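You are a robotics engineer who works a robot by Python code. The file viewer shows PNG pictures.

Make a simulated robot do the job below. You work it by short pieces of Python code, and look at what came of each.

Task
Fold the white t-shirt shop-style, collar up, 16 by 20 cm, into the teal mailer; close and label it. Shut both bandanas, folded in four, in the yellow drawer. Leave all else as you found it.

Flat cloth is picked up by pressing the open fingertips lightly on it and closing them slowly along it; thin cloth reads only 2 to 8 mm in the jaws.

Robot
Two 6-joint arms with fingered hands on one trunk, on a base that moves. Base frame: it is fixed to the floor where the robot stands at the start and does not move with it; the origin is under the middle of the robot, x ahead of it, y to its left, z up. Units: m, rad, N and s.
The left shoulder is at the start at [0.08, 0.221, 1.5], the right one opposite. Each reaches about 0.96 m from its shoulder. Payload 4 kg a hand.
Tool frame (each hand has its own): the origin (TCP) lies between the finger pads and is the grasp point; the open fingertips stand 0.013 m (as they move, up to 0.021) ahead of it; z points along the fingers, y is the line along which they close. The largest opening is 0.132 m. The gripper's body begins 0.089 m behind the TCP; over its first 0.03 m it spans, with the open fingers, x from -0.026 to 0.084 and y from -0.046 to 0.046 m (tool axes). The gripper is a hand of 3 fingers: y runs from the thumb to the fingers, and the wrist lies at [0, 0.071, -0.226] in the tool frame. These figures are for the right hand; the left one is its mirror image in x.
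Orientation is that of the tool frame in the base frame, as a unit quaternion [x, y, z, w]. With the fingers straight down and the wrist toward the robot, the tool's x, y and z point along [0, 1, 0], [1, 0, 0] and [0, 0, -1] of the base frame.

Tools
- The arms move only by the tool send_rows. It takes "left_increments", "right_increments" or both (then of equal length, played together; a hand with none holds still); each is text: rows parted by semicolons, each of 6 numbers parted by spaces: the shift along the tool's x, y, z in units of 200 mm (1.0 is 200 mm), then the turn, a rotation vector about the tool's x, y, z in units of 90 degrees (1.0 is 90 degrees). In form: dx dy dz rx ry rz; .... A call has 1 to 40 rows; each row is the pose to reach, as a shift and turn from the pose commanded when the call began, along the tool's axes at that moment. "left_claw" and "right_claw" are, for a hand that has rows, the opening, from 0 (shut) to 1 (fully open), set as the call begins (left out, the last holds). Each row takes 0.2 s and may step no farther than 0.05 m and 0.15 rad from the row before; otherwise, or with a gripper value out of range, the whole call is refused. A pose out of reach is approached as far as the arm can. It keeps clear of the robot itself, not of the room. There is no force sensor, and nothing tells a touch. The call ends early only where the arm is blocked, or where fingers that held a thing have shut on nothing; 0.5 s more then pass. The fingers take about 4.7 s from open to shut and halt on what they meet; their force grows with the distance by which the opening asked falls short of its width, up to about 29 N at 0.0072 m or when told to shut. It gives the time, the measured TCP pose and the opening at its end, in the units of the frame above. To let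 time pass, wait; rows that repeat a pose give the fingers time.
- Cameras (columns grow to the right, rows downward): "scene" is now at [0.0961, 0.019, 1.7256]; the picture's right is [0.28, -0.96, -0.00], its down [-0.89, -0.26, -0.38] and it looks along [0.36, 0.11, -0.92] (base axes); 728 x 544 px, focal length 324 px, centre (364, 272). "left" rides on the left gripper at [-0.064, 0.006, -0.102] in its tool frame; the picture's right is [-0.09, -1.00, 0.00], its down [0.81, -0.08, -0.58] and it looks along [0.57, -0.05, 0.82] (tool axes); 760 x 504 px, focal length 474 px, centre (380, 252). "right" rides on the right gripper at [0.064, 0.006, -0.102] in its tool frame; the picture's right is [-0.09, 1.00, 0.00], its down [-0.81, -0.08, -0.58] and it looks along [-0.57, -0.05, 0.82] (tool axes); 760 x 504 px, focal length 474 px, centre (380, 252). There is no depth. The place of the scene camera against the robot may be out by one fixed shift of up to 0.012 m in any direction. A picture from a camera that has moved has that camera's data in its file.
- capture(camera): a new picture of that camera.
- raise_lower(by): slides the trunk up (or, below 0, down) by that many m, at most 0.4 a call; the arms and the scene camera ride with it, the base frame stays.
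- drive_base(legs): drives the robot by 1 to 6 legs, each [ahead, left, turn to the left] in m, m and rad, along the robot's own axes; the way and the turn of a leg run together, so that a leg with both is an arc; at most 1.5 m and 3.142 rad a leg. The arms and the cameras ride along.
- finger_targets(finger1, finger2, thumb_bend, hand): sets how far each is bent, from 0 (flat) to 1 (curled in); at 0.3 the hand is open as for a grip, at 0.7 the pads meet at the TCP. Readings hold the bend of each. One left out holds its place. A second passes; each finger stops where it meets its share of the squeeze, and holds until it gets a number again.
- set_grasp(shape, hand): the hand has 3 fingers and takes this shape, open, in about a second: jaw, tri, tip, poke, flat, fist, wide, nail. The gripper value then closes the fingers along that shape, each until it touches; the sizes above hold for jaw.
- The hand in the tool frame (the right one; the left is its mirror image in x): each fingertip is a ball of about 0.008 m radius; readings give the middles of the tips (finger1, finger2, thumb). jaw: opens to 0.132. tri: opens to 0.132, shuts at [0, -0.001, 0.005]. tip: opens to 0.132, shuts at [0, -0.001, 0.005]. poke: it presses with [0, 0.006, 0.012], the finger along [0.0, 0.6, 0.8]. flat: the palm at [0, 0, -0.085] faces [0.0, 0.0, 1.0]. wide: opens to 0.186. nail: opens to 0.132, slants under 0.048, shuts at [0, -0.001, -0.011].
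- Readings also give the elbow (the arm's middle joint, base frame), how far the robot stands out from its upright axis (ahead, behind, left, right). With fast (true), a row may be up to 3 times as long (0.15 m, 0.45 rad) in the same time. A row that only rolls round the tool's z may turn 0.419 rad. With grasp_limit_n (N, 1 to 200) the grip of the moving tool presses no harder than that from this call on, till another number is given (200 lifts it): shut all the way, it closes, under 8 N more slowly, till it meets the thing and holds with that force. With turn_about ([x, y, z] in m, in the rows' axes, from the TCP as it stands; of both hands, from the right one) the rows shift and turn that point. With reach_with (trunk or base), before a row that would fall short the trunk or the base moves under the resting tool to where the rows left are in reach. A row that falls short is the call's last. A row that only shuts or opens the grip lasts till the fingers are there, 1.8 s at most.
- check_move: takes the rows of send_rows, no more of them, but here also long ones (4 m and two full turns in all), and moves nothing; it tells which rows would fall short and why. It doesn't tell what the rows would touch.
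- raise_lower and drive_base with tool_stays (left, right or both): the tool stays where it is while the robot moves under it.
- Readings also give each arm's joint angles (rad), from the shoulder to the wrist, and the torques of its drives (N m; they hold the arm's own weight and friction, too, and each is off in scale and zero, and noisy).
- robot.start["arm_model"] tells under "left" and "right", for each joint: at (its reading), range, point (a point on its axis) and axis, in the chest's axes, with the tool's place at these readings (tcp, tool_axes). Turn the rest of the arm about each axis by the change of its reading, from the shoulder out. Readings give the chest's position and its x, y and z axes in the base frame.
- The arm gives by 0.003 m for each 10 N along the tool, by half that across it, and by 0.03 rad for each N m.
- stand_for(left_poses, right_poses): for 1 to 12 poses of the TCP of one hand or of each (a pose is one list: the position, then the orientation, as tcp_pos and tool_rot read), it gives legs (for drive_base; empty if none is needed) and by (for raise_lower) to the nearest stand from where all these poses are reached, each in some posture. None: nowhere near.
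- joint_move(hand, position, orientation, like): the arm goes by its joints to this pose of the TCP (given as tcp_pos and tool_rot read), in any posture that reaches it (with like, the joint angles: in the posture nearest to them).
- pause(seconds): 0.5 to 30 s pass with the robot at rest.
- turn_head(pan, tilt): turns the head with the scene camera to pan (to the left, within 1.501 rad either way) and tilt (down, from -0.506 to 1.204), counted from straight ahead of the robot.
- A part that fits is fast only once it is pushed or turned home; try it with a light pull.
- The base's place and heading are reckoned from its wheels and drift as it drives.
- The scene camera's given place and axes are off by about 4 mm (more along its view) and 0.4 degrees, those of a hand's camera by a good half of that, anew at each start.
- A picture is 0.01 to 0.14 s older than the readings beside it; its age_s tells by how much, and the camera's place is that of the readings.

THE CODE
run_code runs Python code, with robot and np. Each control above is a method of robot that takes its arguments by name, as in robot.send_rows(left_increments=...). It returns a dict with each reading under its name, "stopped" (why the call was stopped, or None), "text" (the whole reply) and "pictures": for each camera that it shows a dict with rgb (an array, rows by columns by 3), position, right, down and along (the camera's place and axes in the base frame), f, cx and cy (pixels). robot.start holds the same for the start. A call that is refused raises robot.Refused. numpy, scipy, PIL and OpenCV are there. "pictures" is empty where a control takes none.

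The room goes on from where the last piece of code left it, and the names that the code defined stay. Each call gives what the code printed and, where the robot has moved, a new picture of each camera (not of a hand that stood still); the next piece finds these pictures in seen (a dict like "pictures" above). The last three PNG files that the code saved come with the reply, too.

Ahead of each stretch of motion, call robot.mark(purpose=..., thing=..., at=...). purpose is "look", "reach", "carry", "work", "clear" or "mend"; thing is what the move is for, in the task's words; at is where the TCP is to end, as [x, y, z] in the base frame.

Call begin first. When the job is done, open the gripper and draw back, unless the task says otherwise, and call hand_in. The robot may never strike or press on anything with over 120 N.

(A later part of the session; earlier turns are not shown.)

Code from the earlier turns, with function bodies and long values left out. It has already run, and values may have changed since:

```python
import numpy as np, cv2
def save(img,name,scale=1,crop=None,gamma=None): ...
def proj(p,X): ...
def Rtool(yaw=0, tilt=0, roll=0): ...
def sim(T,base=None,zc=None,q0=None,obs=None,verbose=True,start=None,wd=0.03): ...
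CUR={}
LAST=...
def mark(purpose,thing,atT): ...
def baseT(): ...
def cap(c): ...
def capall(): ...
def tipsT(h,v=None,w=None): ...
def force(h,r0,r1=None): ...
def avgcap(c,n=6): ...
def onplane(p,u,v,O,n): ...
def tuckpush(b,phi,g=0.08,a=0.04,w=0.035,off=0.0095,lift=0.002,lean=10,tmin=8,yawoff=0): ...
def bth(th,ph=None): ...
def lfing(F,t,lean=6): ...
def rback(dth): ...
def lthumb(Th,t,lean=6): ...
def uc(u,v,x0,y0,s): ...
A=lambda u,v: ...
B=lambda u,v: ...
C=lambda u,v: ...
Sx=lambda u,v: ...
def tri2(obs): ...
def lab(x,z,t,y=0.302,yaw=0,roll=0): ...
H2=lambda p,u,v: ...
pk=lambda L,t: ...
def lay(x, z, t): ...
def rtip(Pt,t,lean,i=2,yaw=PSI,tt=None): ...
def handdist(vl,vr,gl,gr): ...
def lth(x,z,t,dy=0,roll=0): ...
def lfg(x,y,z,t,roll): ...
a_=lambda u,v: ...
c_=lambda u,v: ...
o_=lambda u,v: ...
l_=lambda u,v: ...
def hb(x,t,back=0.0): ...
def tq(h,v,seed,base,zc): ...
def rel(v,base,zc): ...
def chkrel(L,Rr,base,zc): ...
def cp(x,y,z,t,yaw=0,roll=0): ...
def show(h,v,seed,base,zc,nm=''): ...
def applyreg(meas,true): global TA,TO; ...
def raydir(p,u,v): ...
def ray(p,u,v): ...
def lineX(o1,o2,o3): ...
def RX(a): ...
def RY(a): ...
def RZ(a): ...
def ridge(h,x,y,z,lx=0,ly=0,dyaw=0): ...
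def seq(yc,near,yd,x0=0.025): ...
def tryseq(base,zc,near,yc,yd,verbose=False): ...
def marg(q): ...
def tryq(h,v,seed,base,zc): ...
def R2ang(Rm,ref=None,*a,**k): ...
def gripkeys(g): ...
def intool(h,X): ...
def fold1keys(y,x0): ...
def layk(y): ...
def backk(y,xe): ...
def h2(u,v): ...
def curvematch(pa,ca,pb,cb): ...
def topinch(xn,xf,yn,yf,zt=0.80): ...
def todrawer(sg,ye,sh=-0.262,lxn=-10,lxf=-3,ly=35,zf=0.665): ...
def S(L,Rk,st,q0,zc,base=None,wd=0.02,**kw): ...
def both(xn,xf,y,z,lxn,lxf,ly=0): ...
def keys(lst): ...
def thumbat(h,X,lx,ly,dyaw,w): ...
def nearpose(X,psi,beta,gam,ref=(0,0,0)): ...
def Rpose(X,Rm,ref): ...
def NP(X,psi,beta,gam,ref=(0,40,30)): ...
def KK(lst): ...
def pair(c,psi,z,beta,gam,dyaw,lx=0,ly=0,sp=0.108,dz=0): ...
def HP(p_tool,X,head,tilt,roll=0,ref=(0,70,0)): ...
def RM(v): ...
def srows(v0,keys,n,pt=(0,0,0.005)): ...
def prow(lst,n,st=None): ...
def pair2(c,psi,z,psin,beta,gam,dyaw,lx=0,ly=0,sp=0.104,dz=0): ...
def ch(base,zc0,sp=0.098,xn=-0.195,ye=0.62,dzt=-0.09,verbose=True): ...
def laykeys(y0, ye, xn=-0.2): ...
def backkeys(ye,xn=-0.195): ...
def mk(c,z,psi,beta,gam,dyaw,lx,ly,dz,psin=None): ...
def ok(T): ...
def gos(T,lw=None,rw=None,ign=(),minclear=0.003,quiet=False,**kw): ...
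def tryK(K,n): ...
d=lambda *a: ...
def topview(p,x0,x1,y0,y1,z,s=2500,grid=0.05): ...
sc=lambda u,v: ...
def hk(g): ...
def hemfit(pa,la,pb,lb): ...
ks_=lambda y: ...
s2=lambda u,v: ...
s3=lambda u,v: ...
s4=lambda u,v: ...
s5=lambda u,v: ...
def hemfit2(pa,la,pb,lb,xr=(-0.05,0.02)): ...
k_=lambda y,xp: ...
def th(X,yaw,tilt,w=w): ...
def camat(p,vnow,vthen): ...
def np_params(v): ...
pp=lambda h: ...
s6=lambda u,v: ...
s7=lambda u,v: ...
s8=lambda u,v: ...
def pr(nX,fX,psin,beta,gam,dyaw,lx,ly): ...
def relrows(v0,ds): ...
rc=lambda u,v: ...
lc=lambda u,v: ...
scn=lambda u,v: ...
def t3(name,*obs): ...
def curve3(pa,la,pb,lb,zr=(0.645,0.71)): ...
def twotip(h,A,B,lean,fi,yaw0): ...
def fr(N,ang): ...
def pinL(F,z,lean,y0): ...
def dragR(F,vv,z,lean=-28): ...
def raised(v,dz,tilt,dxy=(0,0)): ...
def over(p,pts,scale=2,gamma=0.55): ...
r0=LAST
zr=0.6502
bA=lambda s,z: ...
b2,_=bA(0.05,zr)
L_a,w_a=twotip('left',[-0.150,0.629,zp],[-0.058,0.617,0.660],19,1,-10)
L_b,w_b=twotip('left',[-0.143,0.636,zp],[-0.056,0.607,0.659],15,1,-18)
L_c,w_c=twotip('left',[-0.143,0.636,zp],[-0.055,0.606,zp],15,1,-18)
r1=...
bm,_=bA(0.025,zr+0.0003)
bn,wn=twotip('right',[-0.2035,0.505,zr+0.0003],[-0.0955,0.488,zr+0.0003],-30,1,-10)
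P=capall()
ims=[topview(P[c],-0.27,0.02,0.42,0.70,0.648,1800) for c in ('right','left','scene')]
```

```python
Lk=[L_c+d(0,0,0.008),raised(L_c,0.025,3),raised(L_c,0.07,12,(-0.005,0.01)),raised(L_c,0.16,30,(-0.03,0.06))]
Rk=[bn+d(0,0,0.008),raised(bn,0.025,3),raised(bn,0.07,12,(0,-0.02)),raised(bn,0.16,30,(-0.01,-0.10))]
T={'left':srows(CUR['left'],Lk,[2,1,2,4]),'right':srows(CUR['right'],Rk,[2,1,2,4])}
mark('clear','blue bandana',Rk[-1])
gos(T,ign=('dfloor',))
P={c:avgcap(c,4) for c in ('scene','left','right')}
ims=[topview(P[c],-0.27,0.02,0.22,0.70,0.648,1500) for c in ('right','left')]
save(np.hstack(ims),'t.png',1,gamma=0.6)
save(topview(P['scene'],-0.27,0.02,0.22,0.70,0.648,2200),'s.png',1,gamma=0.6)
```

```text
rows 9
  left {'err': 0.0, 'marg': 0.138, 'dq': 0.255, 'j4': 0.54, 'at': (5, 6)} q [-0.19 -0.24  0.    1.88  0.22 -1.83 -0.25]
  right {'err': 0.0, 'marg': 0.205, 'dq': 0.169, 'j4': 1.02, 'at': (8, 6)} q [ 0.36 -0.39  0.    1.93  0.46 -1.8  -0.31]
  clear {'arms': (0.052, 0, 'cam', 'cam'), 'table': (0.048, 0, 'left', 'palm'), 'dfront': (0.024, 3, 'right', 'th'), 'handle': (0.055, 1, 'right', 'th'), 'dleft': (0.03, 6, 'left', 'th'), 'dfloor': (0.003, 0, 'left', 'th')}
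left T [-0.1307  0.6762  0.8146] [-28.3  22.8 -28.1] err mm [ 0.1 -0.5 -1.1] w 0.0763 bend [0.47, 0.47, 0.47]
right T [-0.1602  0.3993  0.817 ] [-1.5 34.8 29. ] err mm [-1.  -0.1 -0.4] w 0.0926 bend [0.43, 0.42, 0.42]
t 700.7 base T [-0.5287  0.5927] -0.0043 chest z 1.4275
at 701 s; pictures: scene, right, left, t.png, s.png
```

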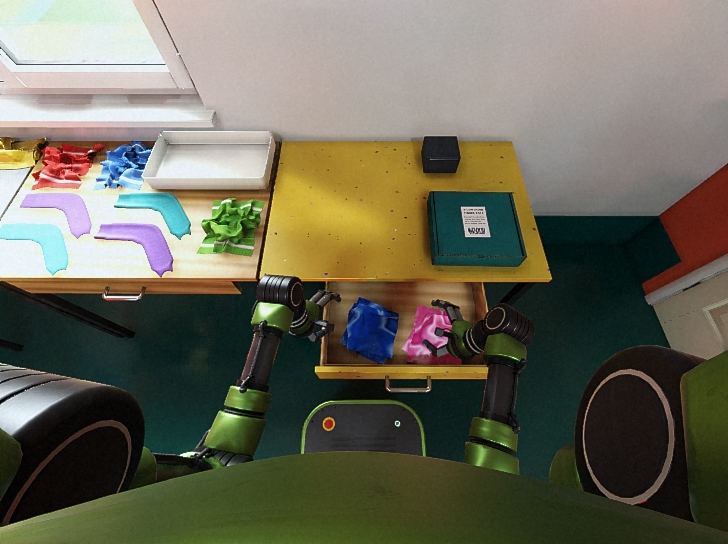

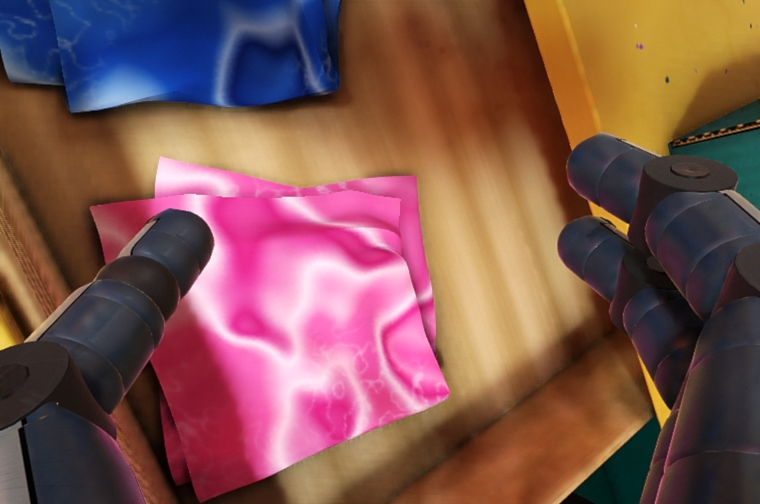

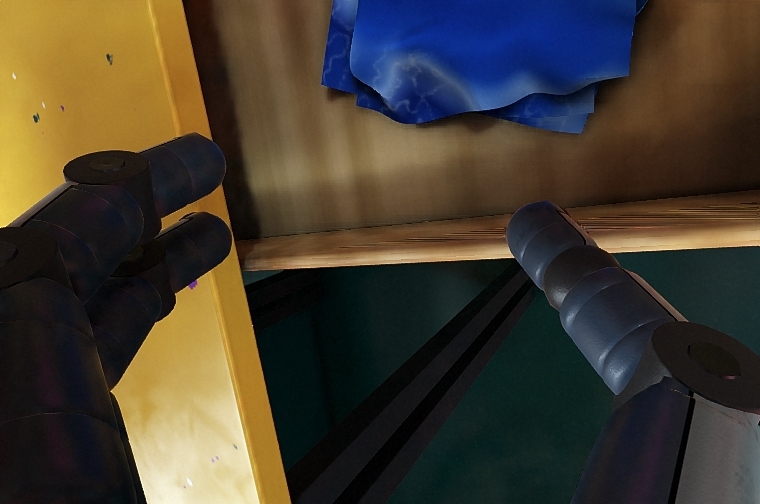

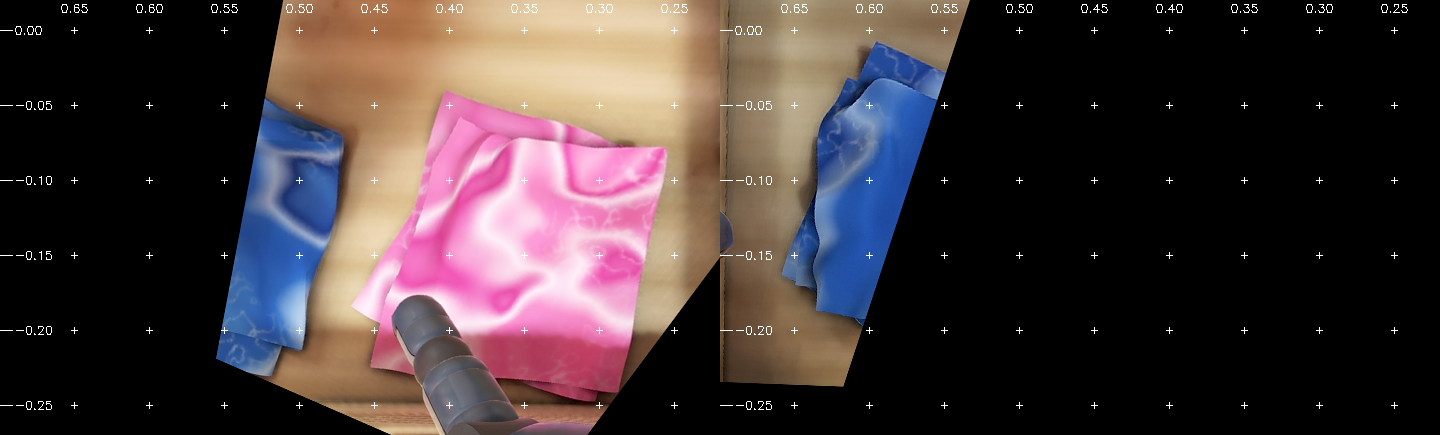

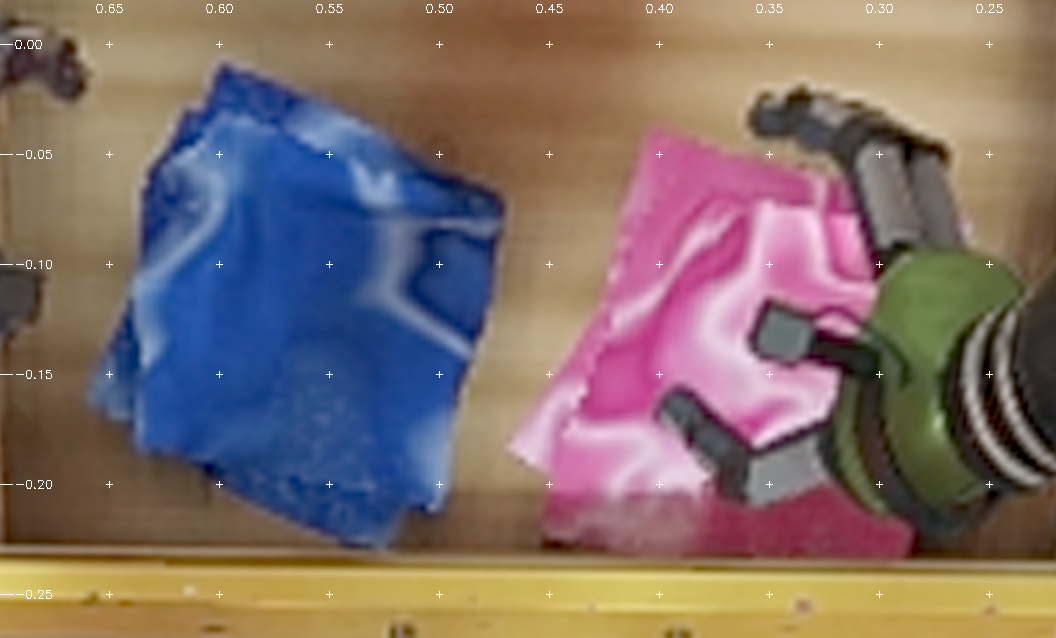

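```python
def tippose(h,X,idx,w,yaw,tilt,lean):
    Rm=RZ(yaw)@RX(-lean)@Rtool(0,tilt,0)
    v=np.r_[0,0,0,R2ang(Rm,[yaw,tilt,0])]
    t=tipsT(h,v,w); v[:3]=np.array(X)-t[idx]; return v
wL,wR=0.0763,0.03
for tl,ll,tr,lr in ((20,28,18,-32),(25,32,15,-35)):
    pL=tippose('left',[-0.180,0.4515,0.6485],2,wL,-15,tl,ll)
    pR0=tippose('right',[-0.122,0.398,0.6502],2,wR,-10,tr,lr); pR1=pR0+d(0.022,-0.005,0)
    print(np.round(pL,3),np.round(tipsT('left',pL,wL)[:,2],4),np.round(pR0,3),np.round(tipsT('right',pR0,wR)[:,2],4))
    LKk=[raised(pL,0.11,10,(0,0.06)),raised(pL,0.03,2),pL,pL]; RKk=[raised(pR0,0.11,12,(0,-0.02)),raised(pR0,0.03,3),pR0,pR1]
    T={'left':srows(CUR['left'],LKk,[5,3,2,4]),'right':srows(CUR['right'],RKk,[5,3,2,4])}
    sim(T,wd=0.076); print(ok(T))
```

```text
[ -0.136   0.449   0.666 -13.536  12.485 -31.811] [0.6815 0.6702 0.6485] [-0.102  0.388  0.66  -9.21  23.069 28.76 ] [0.6681 0.6554 0.6502]
rows 14
  left {'err': 0.0, 'marg': 0.221, 'dq': 0.21, 'j4': 0.813, 'at': (0, 6)} q [-0.65  0.26  0.    0.81  0.6  -1.3   0.08]
  right {'err': 0.0, 'marg': 0.214, 'dq': 0.144, 'j4': 0.97, 'at': (0, 6)} q [ 0.31  0.11  0.    0.97  0.45 -1.59 -0.36]
  clear {'arms': (0.03, 7, 'cam', 'cam'), 'table': (0.079, 13, 'right', 'palm'), 'dfront': (0.041, 9, 'left', 'palm'), 'handle': (0.07, 9, 'left', 'th'), 'dleft': (0.067, 0, 'left', 'th'), 'dfloor': (-0.006, 9, 'right', 'th')}
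True
[ -0.137   0.453   0.668 -13.233  16.494 -36.719] [0.6875 0.6748 0.6485] [-0.101  0.388  0.658 -8.738 20.554 32.324] [0.6663 0.6525 0.6502]
rows 14
  left {'err': 0.0, 'marg': 0.239, 'dq': 0.193, 'j4': 0.9, 'at': (0, 6)} q [-0.64  0.18  0.    0.9   0.66 -1.22  0.03]
  right {'err': 0.0, 'marg': 0.195, 'dq': 0.155, 'j4': 0.85, 'at': (2, 6)} q [ 0.33  0.17  0.    0.85  0.46 -1.61 -0.42]
  clear {'arms': (0.04, 7, 'th', 'th'), 'table': (0.074, 13, 'right', 'palm'), 'dfront': (0.031, 9, 'left', 'palm'), 'handle': (0.067, 13, 'left', 'th'), 'dleft': (0.067, 0, 'left', 'th'), 'dright': (0.073, 13, 'right', 'neck'), 'dfloor': (-0.004, 13, 'right', 'th')}
True
at 701 s; pictures: scene
```

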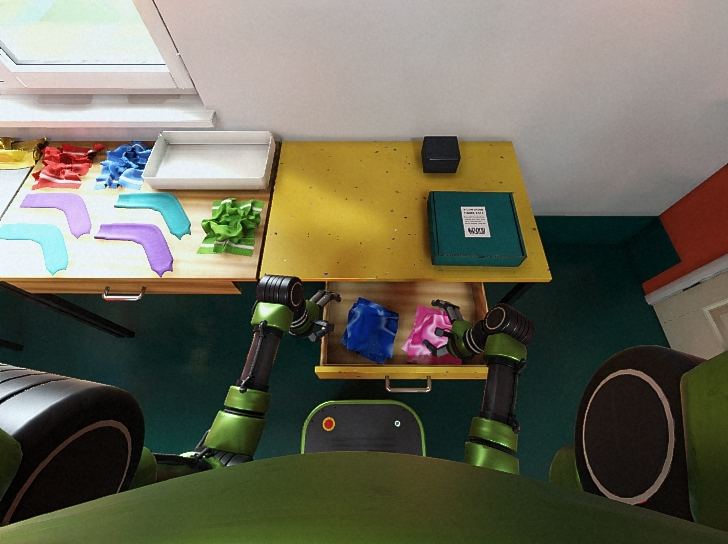

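```python
tl,ll,tr,lr=20,28,18,-32
pL=tippose('left',[-0.180,0.4515,0.6468],2,wL,-15,tl,ll)
pR0=tippose('right',[-0.122,0.398,0.6505],2,wR,-10,tr,lr)
mark('mend','pink bandana',pR0)
T={'left':srows(CUR['left'],[raised(pL,0.11,10,(0,0.06)),raised(pL,0.03,2),pL+d(0,0,0.012)],[5,3,1]),'right':srows(CUR['right'],[raised(pR0,0.11,12,(0,-0.02)),raised(pR0,0.04,3),pR0+d(0,0,0.02)],[5,3,1])}
gos(T,rw=wR,quiet=True,ign=('dfloor',))
P=capall(); r0=LAST
print(np.round(tipsT('left'),4),np.round(tipsT('right'),4))
pts=[[-0.180,0.4515,0.641],[-0.122,0.398,0.645]]
save(over(P['left'],pts),'l.png'); save(over(P['right'],pts),'r.png')
```

```text
left T [-0.136   0.4485  0.6754] [-13.8  12.5 -31.8] err mm [ 0.1 -0.9 -1. ] w 0.0763 bend [0.47, 0.47, 0.47]
right T [-0.1029  0.3877  0.6793] [-9.  23.2 28.8] err mm [-1.1 -0.7 -0.7] w 0.0302 bend [0.61, 0.61, 0.61]
t 703.4 base T [-0.5287  0.5927] -0.0043 chest z 1.4275
[[-0.0945  0.431   0.6912]
 [-0.0893  0.4524  0.68  ]
 [-0.1805  0.4506  0.6582]] [[-0.0793  0.3932  0.6873]
 [-0.0817  0.3721  0.675 ]
 [-0.1236  0.3974  0.6702]]
at 703 s; pictures: scene, right, left, l.png, r.png
```

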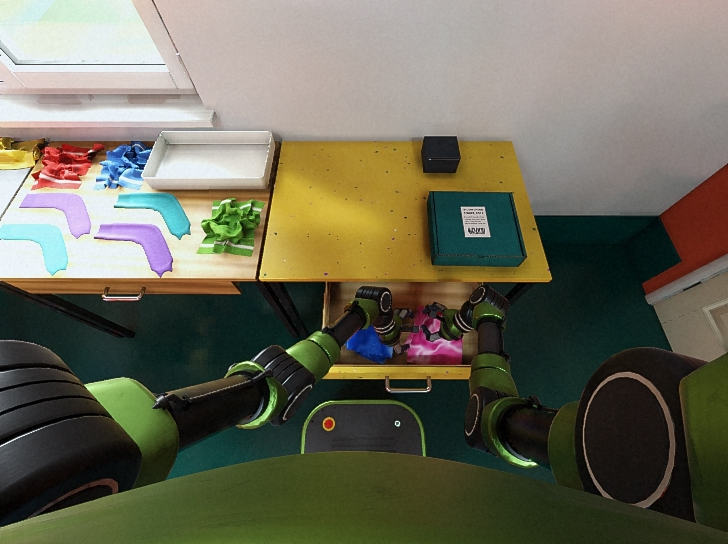

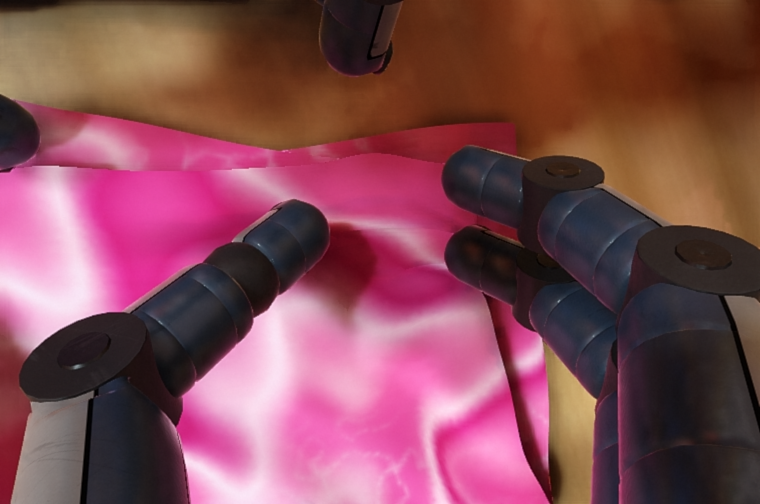

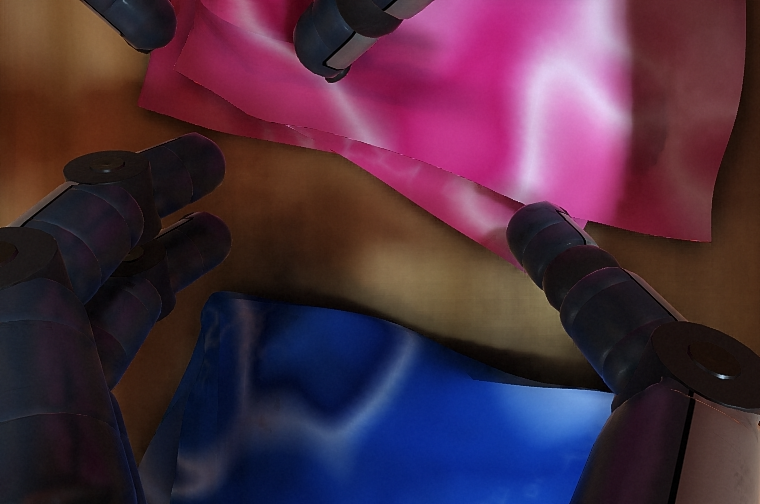

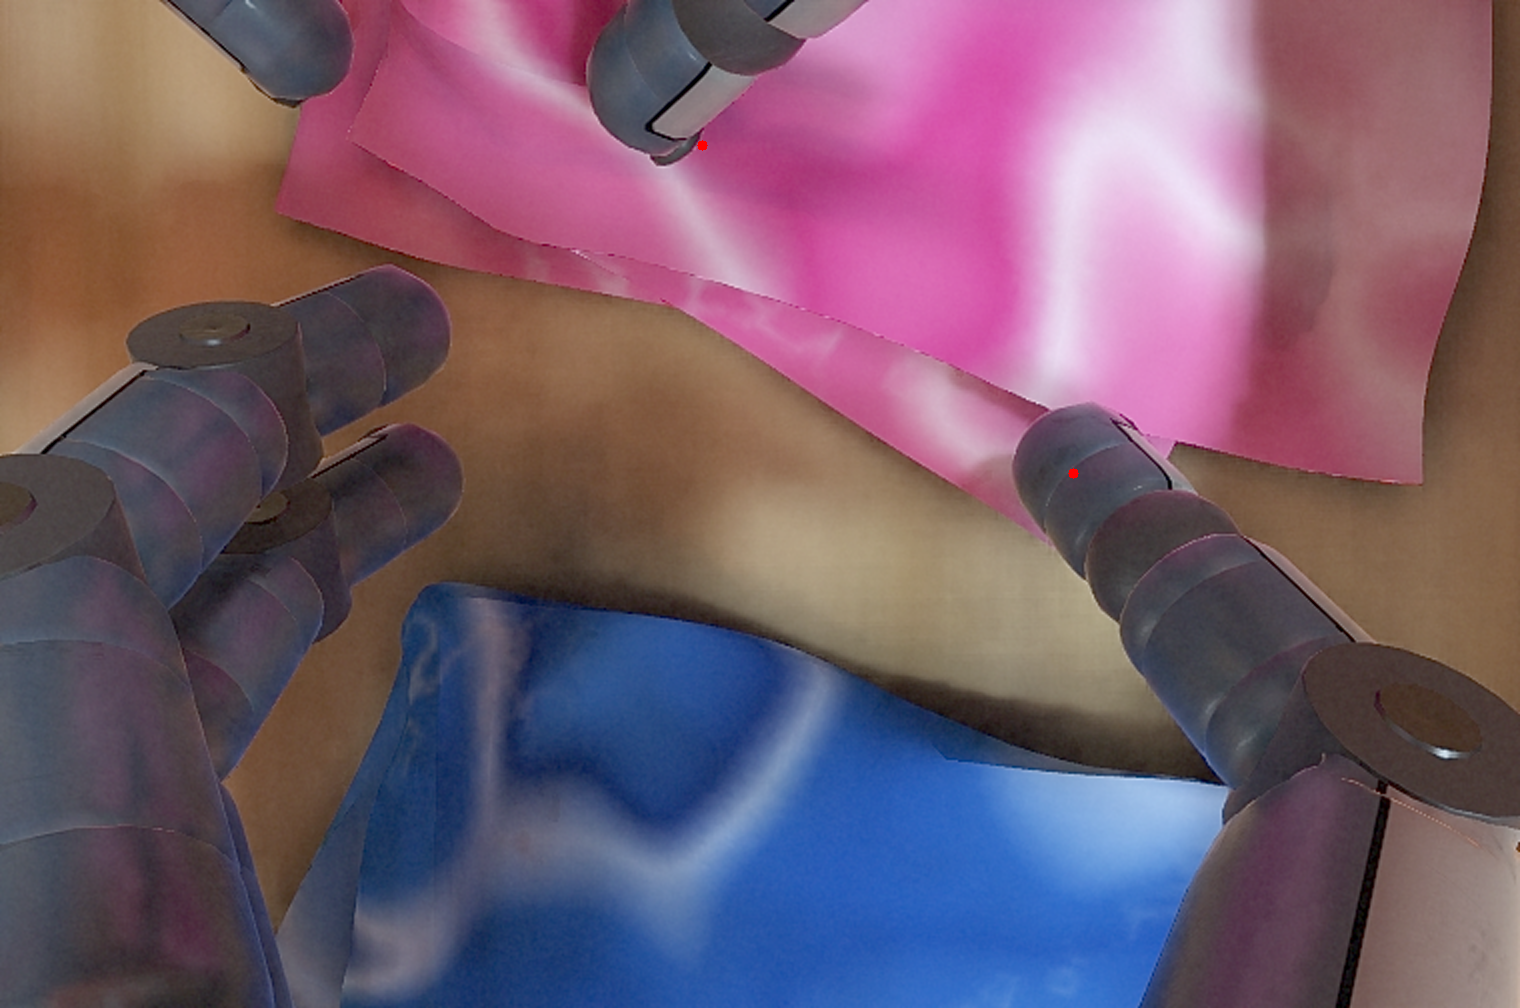

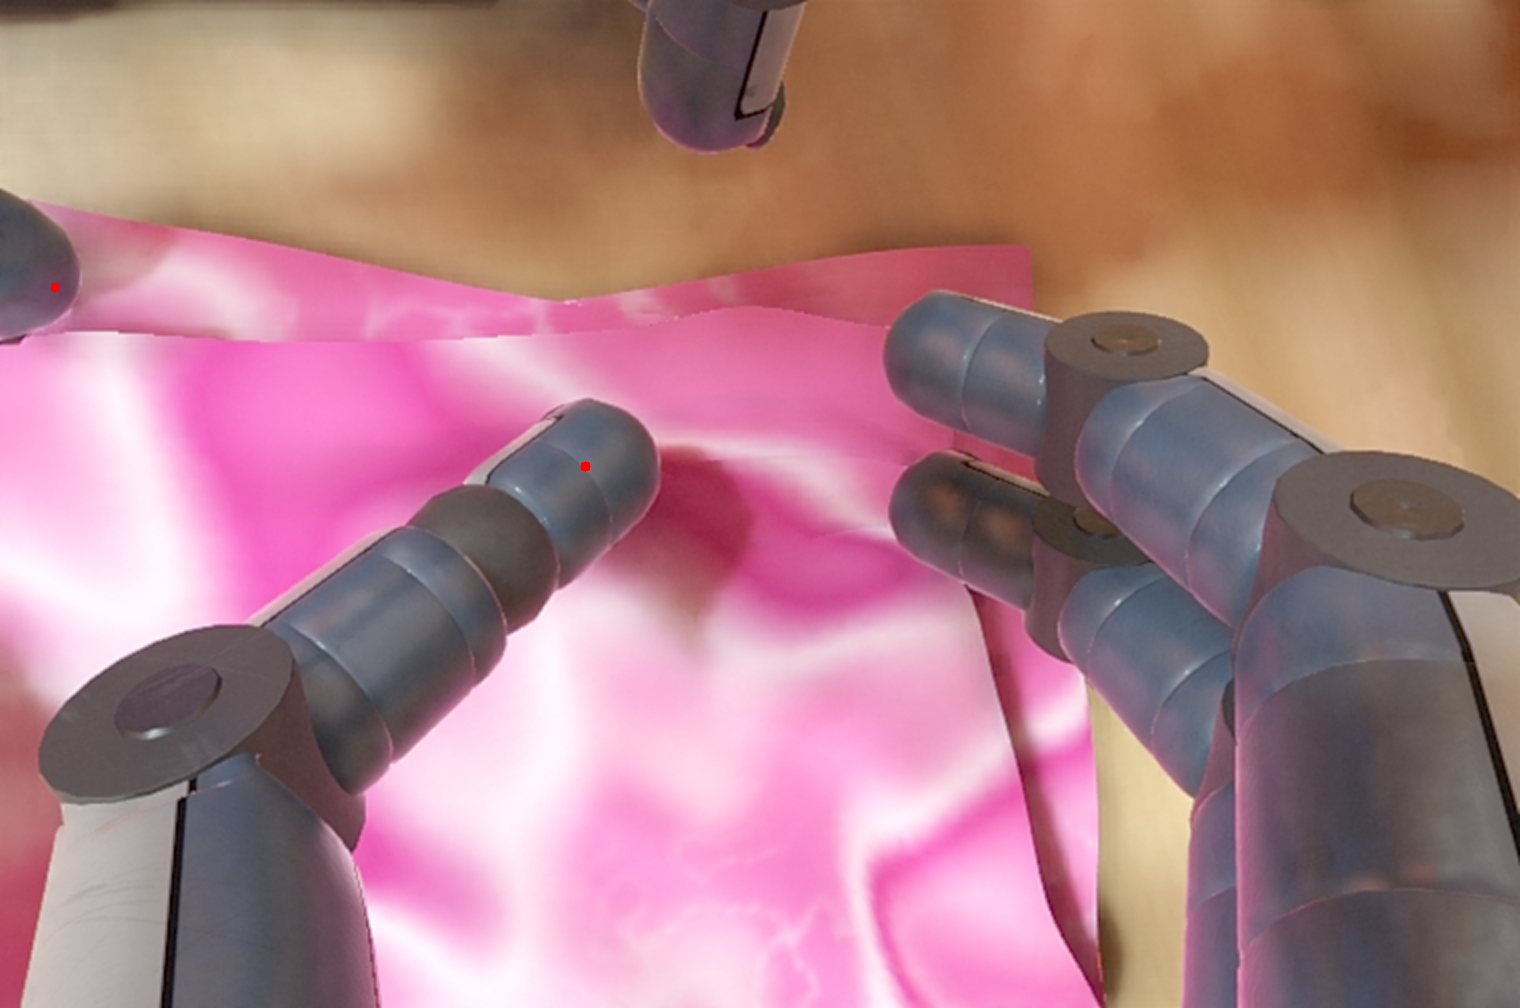

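```python
pL=tippose('left',[-0.179,0.4525,0.6468],2,wL,-15,14,28)
pR0=tippose('right',[-0.108,0.397,0.6505],1,wR,-10,3,-32)
print(np.round(tipsT('left',pL,wL),4),np.round(tipsT('right',pR0,wR),4))
T={'left':srows(CUR['left'],[pL+d(0,0,0.005),pL],[3,2]),'right':srows(CUR['right'],[pR0+d(0,0,0.012),pR0],[3,2])}
gos(T,ign=('dfloor',))
print(force('left',r0),force('right',r0)); print(np.round(tipsT('left'),4),np.round(tipsT('right'),4))
```

```text
[[-0.0914  0.4286  0.6715]
 [-0.086   0.449   0.6602]
 [-0.179   0.4525  0.6468]] [[-0.1045  0.417   0.6632]
 [-0.108   0.397   0.6505]
 [-0.1524  0.4159  0.6556]]
rows 5
  left {'err': 0.0, 'marg': 0.541, 'dq': 0.101, 'j4': 0.576, 'at': (4, 4)} q [-0.63  0.39  0.    0.58  0.61 -1.33  0.  ]
  right {'err': 0.0, 'marg': 0.178, 'dq': 0.077, 'j4': 0.906, 'at': (2, 6)} q [ 0.25  0.14  0.    0.91  0.39 -1.78 -0.33]
  clear {'arms': (0.01, 4, 'cam', 'cam'), 'dfront': (0.047, 0, 'left', 'th'), 'handle': (0.073, 0, 'left', 'th'), 'dfloor': (-0.003, 4, 'left', 'th')}
left T [-0.1329  0.4469  0.664 ] [-13.    6.  -30.6] err mm [ 1.  -0.9  3.7] w 0.0754 bend [0.47, 0.47, 0.48]
right T [-0.131   0.4083  0.6604] [-8.5  8.3 31.2] err mm [-1.5 -0.8  0.3] w 0.0305 bend [0.61, 0.61, 0.61]
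t 704.9 base T [-0.5287  0.5927] -0.0043 chest z 1.4277
[-3.1  2.6 12.6] [-0.4  1.3  2.3]
[[-0.0909  0.4273  0.6751]
 [-0.0859  0.4486  0.6637]
 [-0.1788  0.4514  0.6515]] [[-0.1072  0.4169  0.6634]
 [-0.1094  0.396   0.6508]
 [-0.1543  0.4152  0.6565]]
at 705 s; pictures: scene, right, left
```

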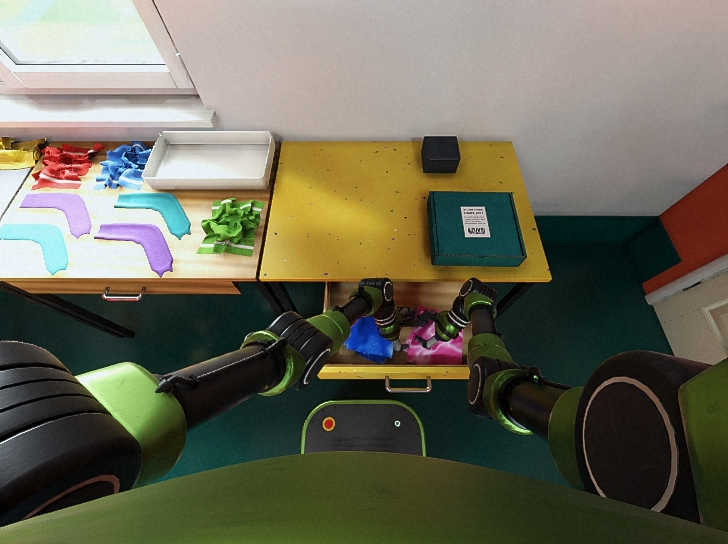

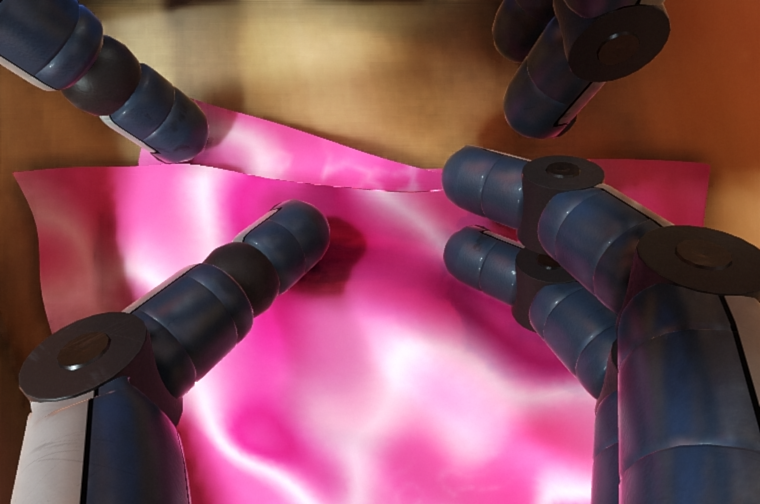

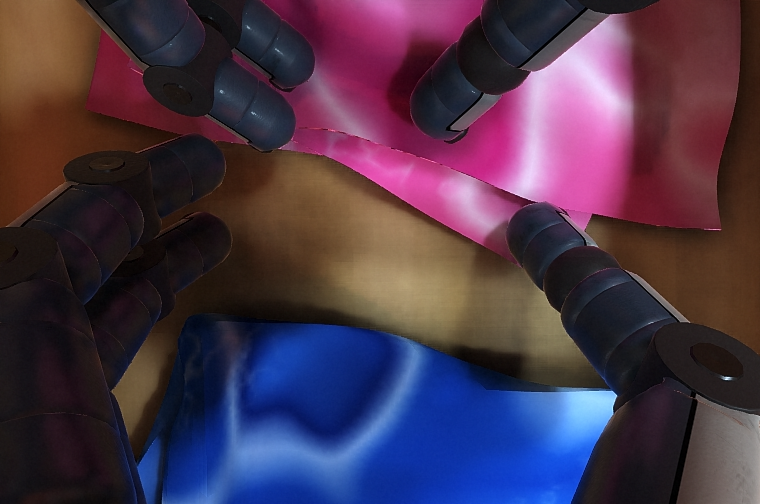

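```python
T={'left':srows(CUR['left'],[pL+d(0,0,0.0012)],[5]),'right':srows(CUR['right'],[pR0+d(0.023,-0.005,-0.0003)],[5])}
gos(T,ign=('dfloor',),quiet=True)
print(force('left',r0),force('right',r0))
P=capall()
ims=[topview(P[c],-0.27,0.0,0.24,0.50,0.645,2200) for c in ('right','left','scene')]
save(np.hstack(ims),'t.png',1,gamma=0.7)
```

```text
left T [-0.1327  0.4471  0.6643] [-12.9   5.7 -30.6] err mm [ 1.2 -0.8  2.8] w 0.0766 bend [0.47, 0.47, 0.47]
right T [-0.1086  0.4038  0.6603] [-8.5  8.2 31. ] err mm [-2.1 -0.3  0.5] w 0.03 bend [0.61, 0.61, 0.61]
t 706.2 base T [-0.5287  0.5927] -0.0043 chest z 1.4276
[-3.2  2.3 12.9] [-3.3  0.3  3.3]
at 706 s; pictures: scene, right, t.png
```

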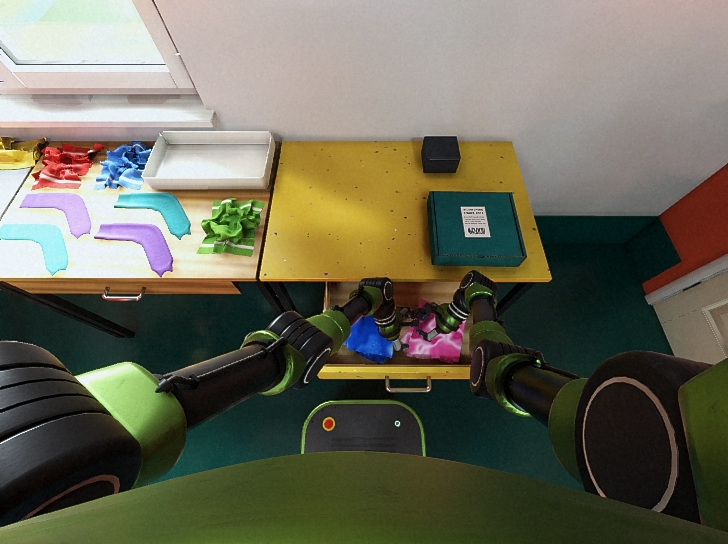

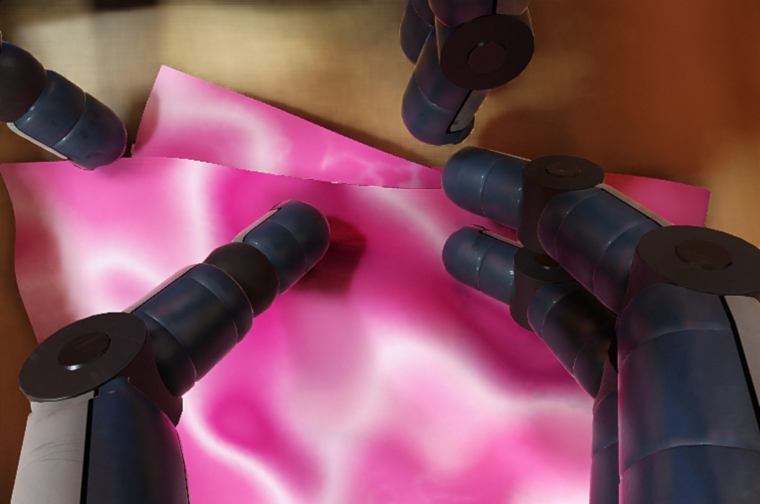

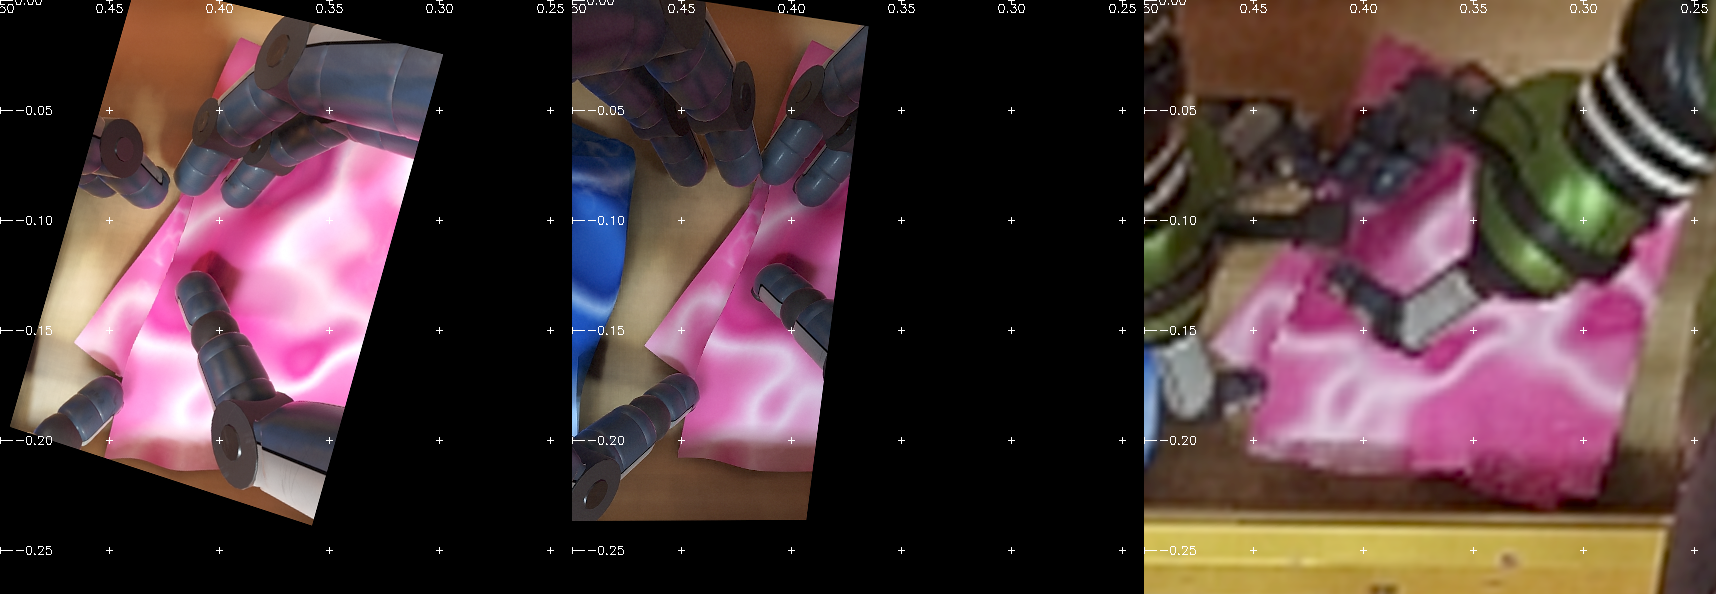

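```python
print('L3 corner',tri2([(P['right'],163,65),(P['scene'],*(proj(P['scene'],[-0.156,0.465,0.647])))])[0])
save(over(P['left'],[]),'l.png')
for yl,ll,yr,tr in ((-12,12,-45,3),(-20,14,-55,0),(-5,10,-60,0),(-25,10,-60,0)):
    qL=tippose('left',[-0.154,0.451,0.6475],2,wL,yl,2,ll)
    qR0=tippose('right',[-0.095,0.392,0.6505],1,wR,yr,tr,-30); qR1=qR0+d(0.034,-0.007,0)
    print('==',yl,ll,yr,np.round(tipsT('left',qL,wL),3).tolist(),np.round(tipsT('right',qR0,wR),3).tolist())
    T={'left':srows(CUR['left'],[CUR['left']+d(0,0,0.012),qL+d(0,0,0.014),qL,qL],[2,5,2,4]),'right':srows(CUR['right'],[CUR['right']+d(0,0,0.015),qR0+d(0,0,0.015),qR0,qR1],[2,7,2,2])}
    sim(T,wd=0.05); print(ok(T))
```

```text
L3 corner [-0.155   0.4656  0.6459]
== -12 12 -45 [[-0.065, 0.421, 0.652], [-0.06, 0.444, 0.647], [-0.154, 0.451, 0.648]] [[-0.08, 0.407, 0.662], [-0.095, 0.392, 0.65], [-0.12, 0.433, 0.655]]
rows 13
  left {'err': 0.044, 'marg': 0.0, 'dq': 0.391, 'j4': 0.035, 'at': (4, 4)} q [-0.69  0.75  0.    0.03  0.43 -1.35  0.18]
  right {'err': 0.0, 'marg': 0.192, 'dq': 0.075, 'j4': 0.845, 'at': (1, 6)} q [ 0.25  0.07  0.    1.01  0.71 -1.52  0.16]
  clear {'arms': (-0.008, 6, 'cam', 'cam'), 'table': (0.056, 12, 'right', 'cam'), 'box': (0.074, 0, 'right', 'wrist'), 'dfront': (0.053, 1, 'left', 'th'), 'handle': (0.078, 0, 'left', 'th'), 'dfloor': (0.005, 12, 'right', 'th')}
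left hand would fall short: row 5, 6, 7, 8, 9, 10, 11, 12, 13 (row 5: the arm is stretched; short by 0.005 m and 0.052 rad; the last pose is in reach with the trunk moved by -0.15 m; with reach_with the robot looks for a place from which the rows are in reach)
left fingertips at the last pose, as now bent (base frame): [[0.206, 0.271, 0.652], [0.208, 0.295, 0.647], [0.115, 0.289, 0.647]]
right fin
False
== -20 14 -55 [[-0.07, 0.409, 0.653], [-0.062, 0.431, 0.647], [-0.154, 0.451, 0.648]] [[-0.078, 0.404, 0.662], [-0.095, 0.392, 0.65], [-0.114, 0.436, 0.657]]
rows 13
  left {'err': 0.053, 'marg': 0.253, 'dq': 0.288, 'j4': 0.288, 'at': (3, 4)} q [-0.69  0.61  0.    0.33  0.38 -1.54  0.13]
  right {'err': 0.0, 'marg': 0.192, 'dq': 0.09, 'j4': 0.845, 'at': (1, 6)} q [ 0.25  0.05  0.    1.03  0.79 -1.47  0.26]
  clear {'arms': (-0.004, 8, 'cam', 'palm'), 'table': (0.049, 12, 'right', 'cam'), 'box': (0.074, 0, 'right', 'wrist'), 'dfront': (0.053, 1, 'left', 'th'), 'handle': (0.078, 0, 'left', 'th'), 'dfloor': (0.004, 10, 'right', 'f')}
left hand would fall short: row 5, 6, 7, 8, 9, 10, 11, 12, 13 (row 5: the arm is stretched; short by 0.008 m and 0.07 rad; the last pose is in reach with the trunk moved by -0.1 m; with reach_with the robot looks for a place from which the rows are in reach)
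left fingertips at the last pose, as now bent (base frame): [[0.203, 0.259, 0.652], [0.208, 0.282, 0.646], [0.115, 0.289, 0.647]]
right finge
False
== -5 10 -60 [[-0.062, 0.431, 0.652], [-0.06, 0.455, 0.648], [-0.154, 0.451, 0.648]] [[-0.077, 0.402, 0.662], [-0.095, 0.392, 0.65], [-0.11, 0.438, 0.657]]
rows 13
  left {'err': 0.039, 'marg': 0.215, 'dq': 0.244, 'j4': 0.25, 'at': (4, 4)} q [-0.68  0.6   0.    0.33  0.46 -1.46  0.36]
  right {'err': 0.0, 'marg': 0.192, 'dq': 0.1, 'j4': 0.845, 'at': (1, 6)} q [ 0.24  0.02  0.    1.06  0.83 -1.41  0.33]
  clear {'arms': (-0.014, 6, 'cam', 'cam'), 'table': (0.048, 12, 'right', 'cam'), 'box': (0.074, 0, 'right', 'wrist'), 'dfront': (0.053, 1, 'left', 'th'), 'handle': (0.078, 0, 'left', 'th'), 'dfloor': (0.004, 10, 'right', 'f')}
left hand would fall short: row 5, 6, 7, 8, 9, 10, 11, 12, 13 (row 5: the arm is stretched; short by 0.003 m and 0.035 rad; the last pose is in reach with the trunk moved by -0.15 m; with reach_with the robot looks for a place from which the rows are in reach)
left fingertips at the last pose, as now bent (base frame): [[0.208, 0.282, 0.651], [0.207, 0.306, 0.647], [0.115, 0.289, 0.647]]
right fin
False
== -25 10 -60 [[-0.074, 0.401, 0.652], [-0.064, 0.423, 0.648], [-0.154, 0.451, 0.648]] [[-0.077, 0.402, 0.662], [-0.095, 0.392, 0.65], [-0.11, 0.438, 0.657]]
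rows 13
  left {'err': 0.059, 'marg': 0.243, 'dq': 0.29, 'j4': 0.278, 'at': (3, 4)} q [-0.73  0.63  0.    0.33  0.3  -1.58  0.14]
  right {'err': 0.0, 'marg': 0.192, 'dq': 0.1, 'j4': 0.845, 'at': (1, 6)} q [ 0.24  0.02  0.    1.06  0.83 -1.41  0.33]
  clear {'arms': (-0.014, 8, 'cam', 'neck'), 'table': (0.048, 12, 'right', 'cam'), 'box': (0.074, 0, 'right', 'wrist'), 'dfront': (0.053, 1, 'left', 'th'), 'handle': (0.078, 0, 'left', 'th'), 'dfloor': (0.004, 10, 'right', 'f')}
left hand would fall short: row 5, 6, 7, 8, 9, 10, 11, 12, 13 (row 5: the arm is stretched; short by 0.008 m and 0.105 rad; the last pose is in reach with the trunk moved by -0.1 m; with reach_with the robot looks for a place from which the rows are in reach)
left fingertips at the last pose, as now bent (base frame): [[0.2, 0.251, 0.651], [0.207, 0.273, 0.647], [0.115, 0.289, 0.647]]
right finger
False
at 706 s; pictures: scene, l.png
```

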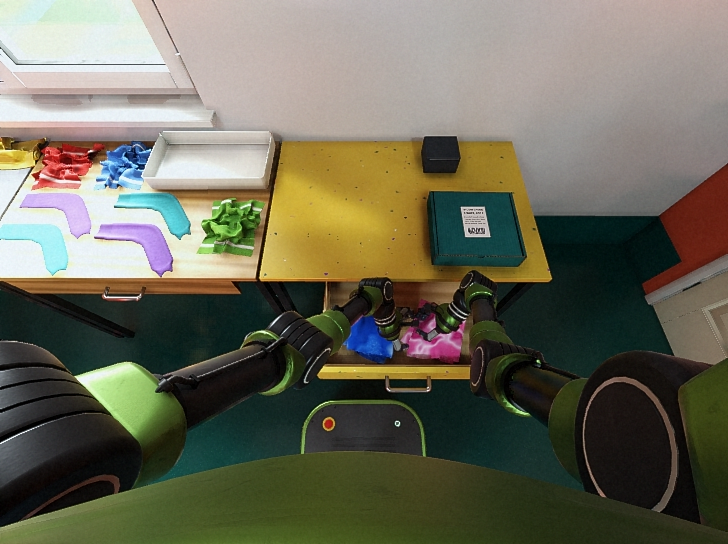

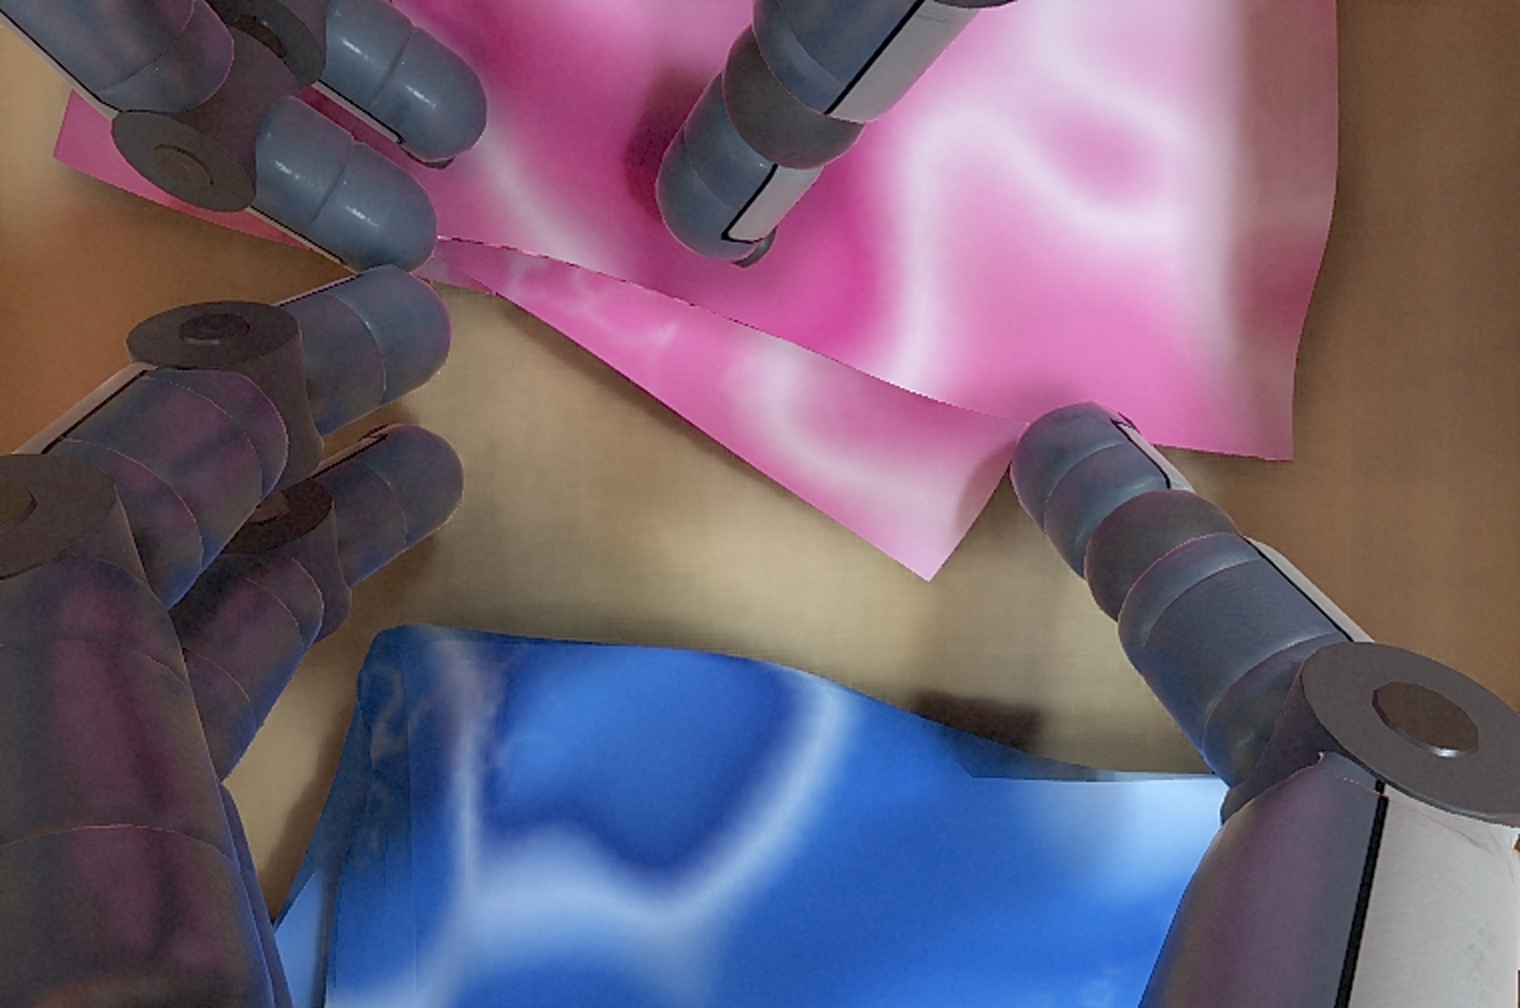

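```python
b0=np.array(baseT())
for by,zc_ in ((b0[1],1.39),(0.48,1.4275),(0.45,1.41)):
  for yl,ll,yr in ((-10,26,-50),):
    qL=tippose('left',[-0.154,0.451,0.6475],2,wL,yl,1,ll)
    qR0=tippose('right',[-0.095,0.392,0.6505],1,wR,yr,2,-30); qR1=qR0+d(0.034,-0.007,0)
    print('==',by,zc_,np.round(tipsT('left',qL,wL),3).tolist())
    T={'left':srows(CUR['left'],[CUR['left']+d(0,0,0.012),qL+d(0,0,0.014),qL,qL],[2,5,2,4]),'right':srows(CUR['right'],[CUR['right']+d(0,0,0.015),qR0+d(0,0,0.015),qR0,qR1],[2,7,2,2])}
    bb=np.array([b0[0],by,b0[2]])
    sim(T,wd=0.05,base=bb,zc=zc_); chkrel(T['left'],T['right'],bb,zc_)
```

```text
== 0.5927001069556594 1.39 [[-0.064, 0.424, 0.653], [-0.06, 0.446, 0.643], [-0.154, 0.451, 0.648]]
rows 13
  left {'err': 0.058, 'marg': 0.144, 'dq': 0.406, 'j4': 0.179, 'at': (6, 4)} q [-0.58  0.67  0.    0.18  0.6  -1.44 -0.01]
  right {'err': 0.0, 'marg': 0.056, 'dq': 0.3, 'j4': 1.077, 'at': (1, 6)} q [ 0.24 -0.01  0.    1.23  0.75 -1.59  0.31]
  clear {'arms': (-0.012, 6, 'cam', 'cam'), 'table': (0.053, 12, 'right', 'cam'), 'box': (0.075, 0, 'right', 'wrist'), 'dfront': (0.053, 1, 'left', 'th'), 'handle': (0.078, 0, 'left', 'th'), 'dfloor': (0.005, 12, 'right', 'f')}
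left hand would fall short: row 7, 8, 9, 10, 11, 12, 13 (row 7: the arm is stretched; short by 0.004 m and 0.017 rad; the last pose is in reach with the trunk moved by -0.1 m; with reach_with the robot looks for a place from which the rows are in reach)
left fingertips at the last pose, as now bent (base frame): [[0.207, 0.275, 0.69], [0.208, 0.297, 0.68], [0.114, 0.289, 0.684]]
right fingertips at the last pose, as now bent (base frame): [[0.228, 0.253, 0.7], [0.214, 0.237, 0.688], [0.187, 0.276, 0.693]]
== 0.48 1.4275 [[-0.064, 0.424, 0.653], [-0.06, 0.446, 0.643], [-0.154, 0.451, 0.648]]
rows 13
  left {'err': 0.01, 'marg': 0.198, 'dq': 0.443, 'j4': 0.233, 'at': (7, 4)} q [-0.38  0.51  0.    0.33  0.48 -1.52 -0.15]
  right {'err': 0.0, 'marg': 0.302, 'dq': 0.288, 'j4': 0.902, 'at': (1, 6)} q [-0.09  0.02  0.    1.06  0.87 -1.28  0.43]
  clear {'arms': (-0.014, 10, 'cam', 'cam'), 'table': (0.053, 12, 'right', 'cam'), 'box': (0.078, 0, 'right', 'wrist'), 'dfront': (0.053, 1, 'left', 'th'), 'handle': (0.078, 0, 'left', 'th'), 'dfloor': (0.002, 12, 'left', 'f')}
left hand would fall short: row 8, 9, 10, 11, 12, 13 (row 8: the arm is stretched; short by 0.007 m and 0.0 rad; the last pose is in reach with the trunk moved by -0.1 m; with reach_with the robot looks for a place from which the rows are in reach)
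left fingertips at the last pose, as now bent (base frame): [[0.192, 0.387, 0.653], [0.193, 0.408, 0.642], [0.099, 0.401, 0.647]]
right fingertips at the last pose, as now bent (base frame): [[0.212, 0.364, 0.662], [0.198, 0.349, 0.65], [0.171, 0.388, 0.656]]
== 0.45 1.41 [[-0.064, 0.424, 0.653], [-0.06, 0.446, 0.643], [-0.154, 0.451, 0.648]]
rows 13
  left {'err': 0.0, 'marg': 0.262, 'dq': 0.583, 'j4': 0.592, 'at': (5, 6)} q [-0.31  0.39  0.    0.59  0.45 -1.67 -0.14]
  right {'err': 0.0, 'marg': 0.287, 'dq': 0.367, 'j4': 1.002, 'at': (1, 6)} q [-0.18  0.    0.    1.14  0.88 -1.26  0.53]
  clear {'arms': (-0.016, 10, 'cam', 'cam'), 'table': (0.048, 12, 'left', 'neck'), 'box': (0.079, 0, 'right', 'fore'), 'dfront': (0.053, 1, 'left', 'th'), 'handle': (0.078, 0, 'left', 'th'), 'dfloor': (-0.004, 12, 'left', 'f')}
every row is in reach
left fingertips at the last pose, as now bent (base frame): [[0.188, 0.417, 0.67], [0.188, 0.438, 0.66], [0.095, 0.431, 0.664]]
right fingertips at the last pose, as now bent (base frame): [[0.208, 0.394, 0.68], [0.194, 0.379, 0.668], [0.167, 0.417, 0.673]]
at 706 s; pictures: scene
```

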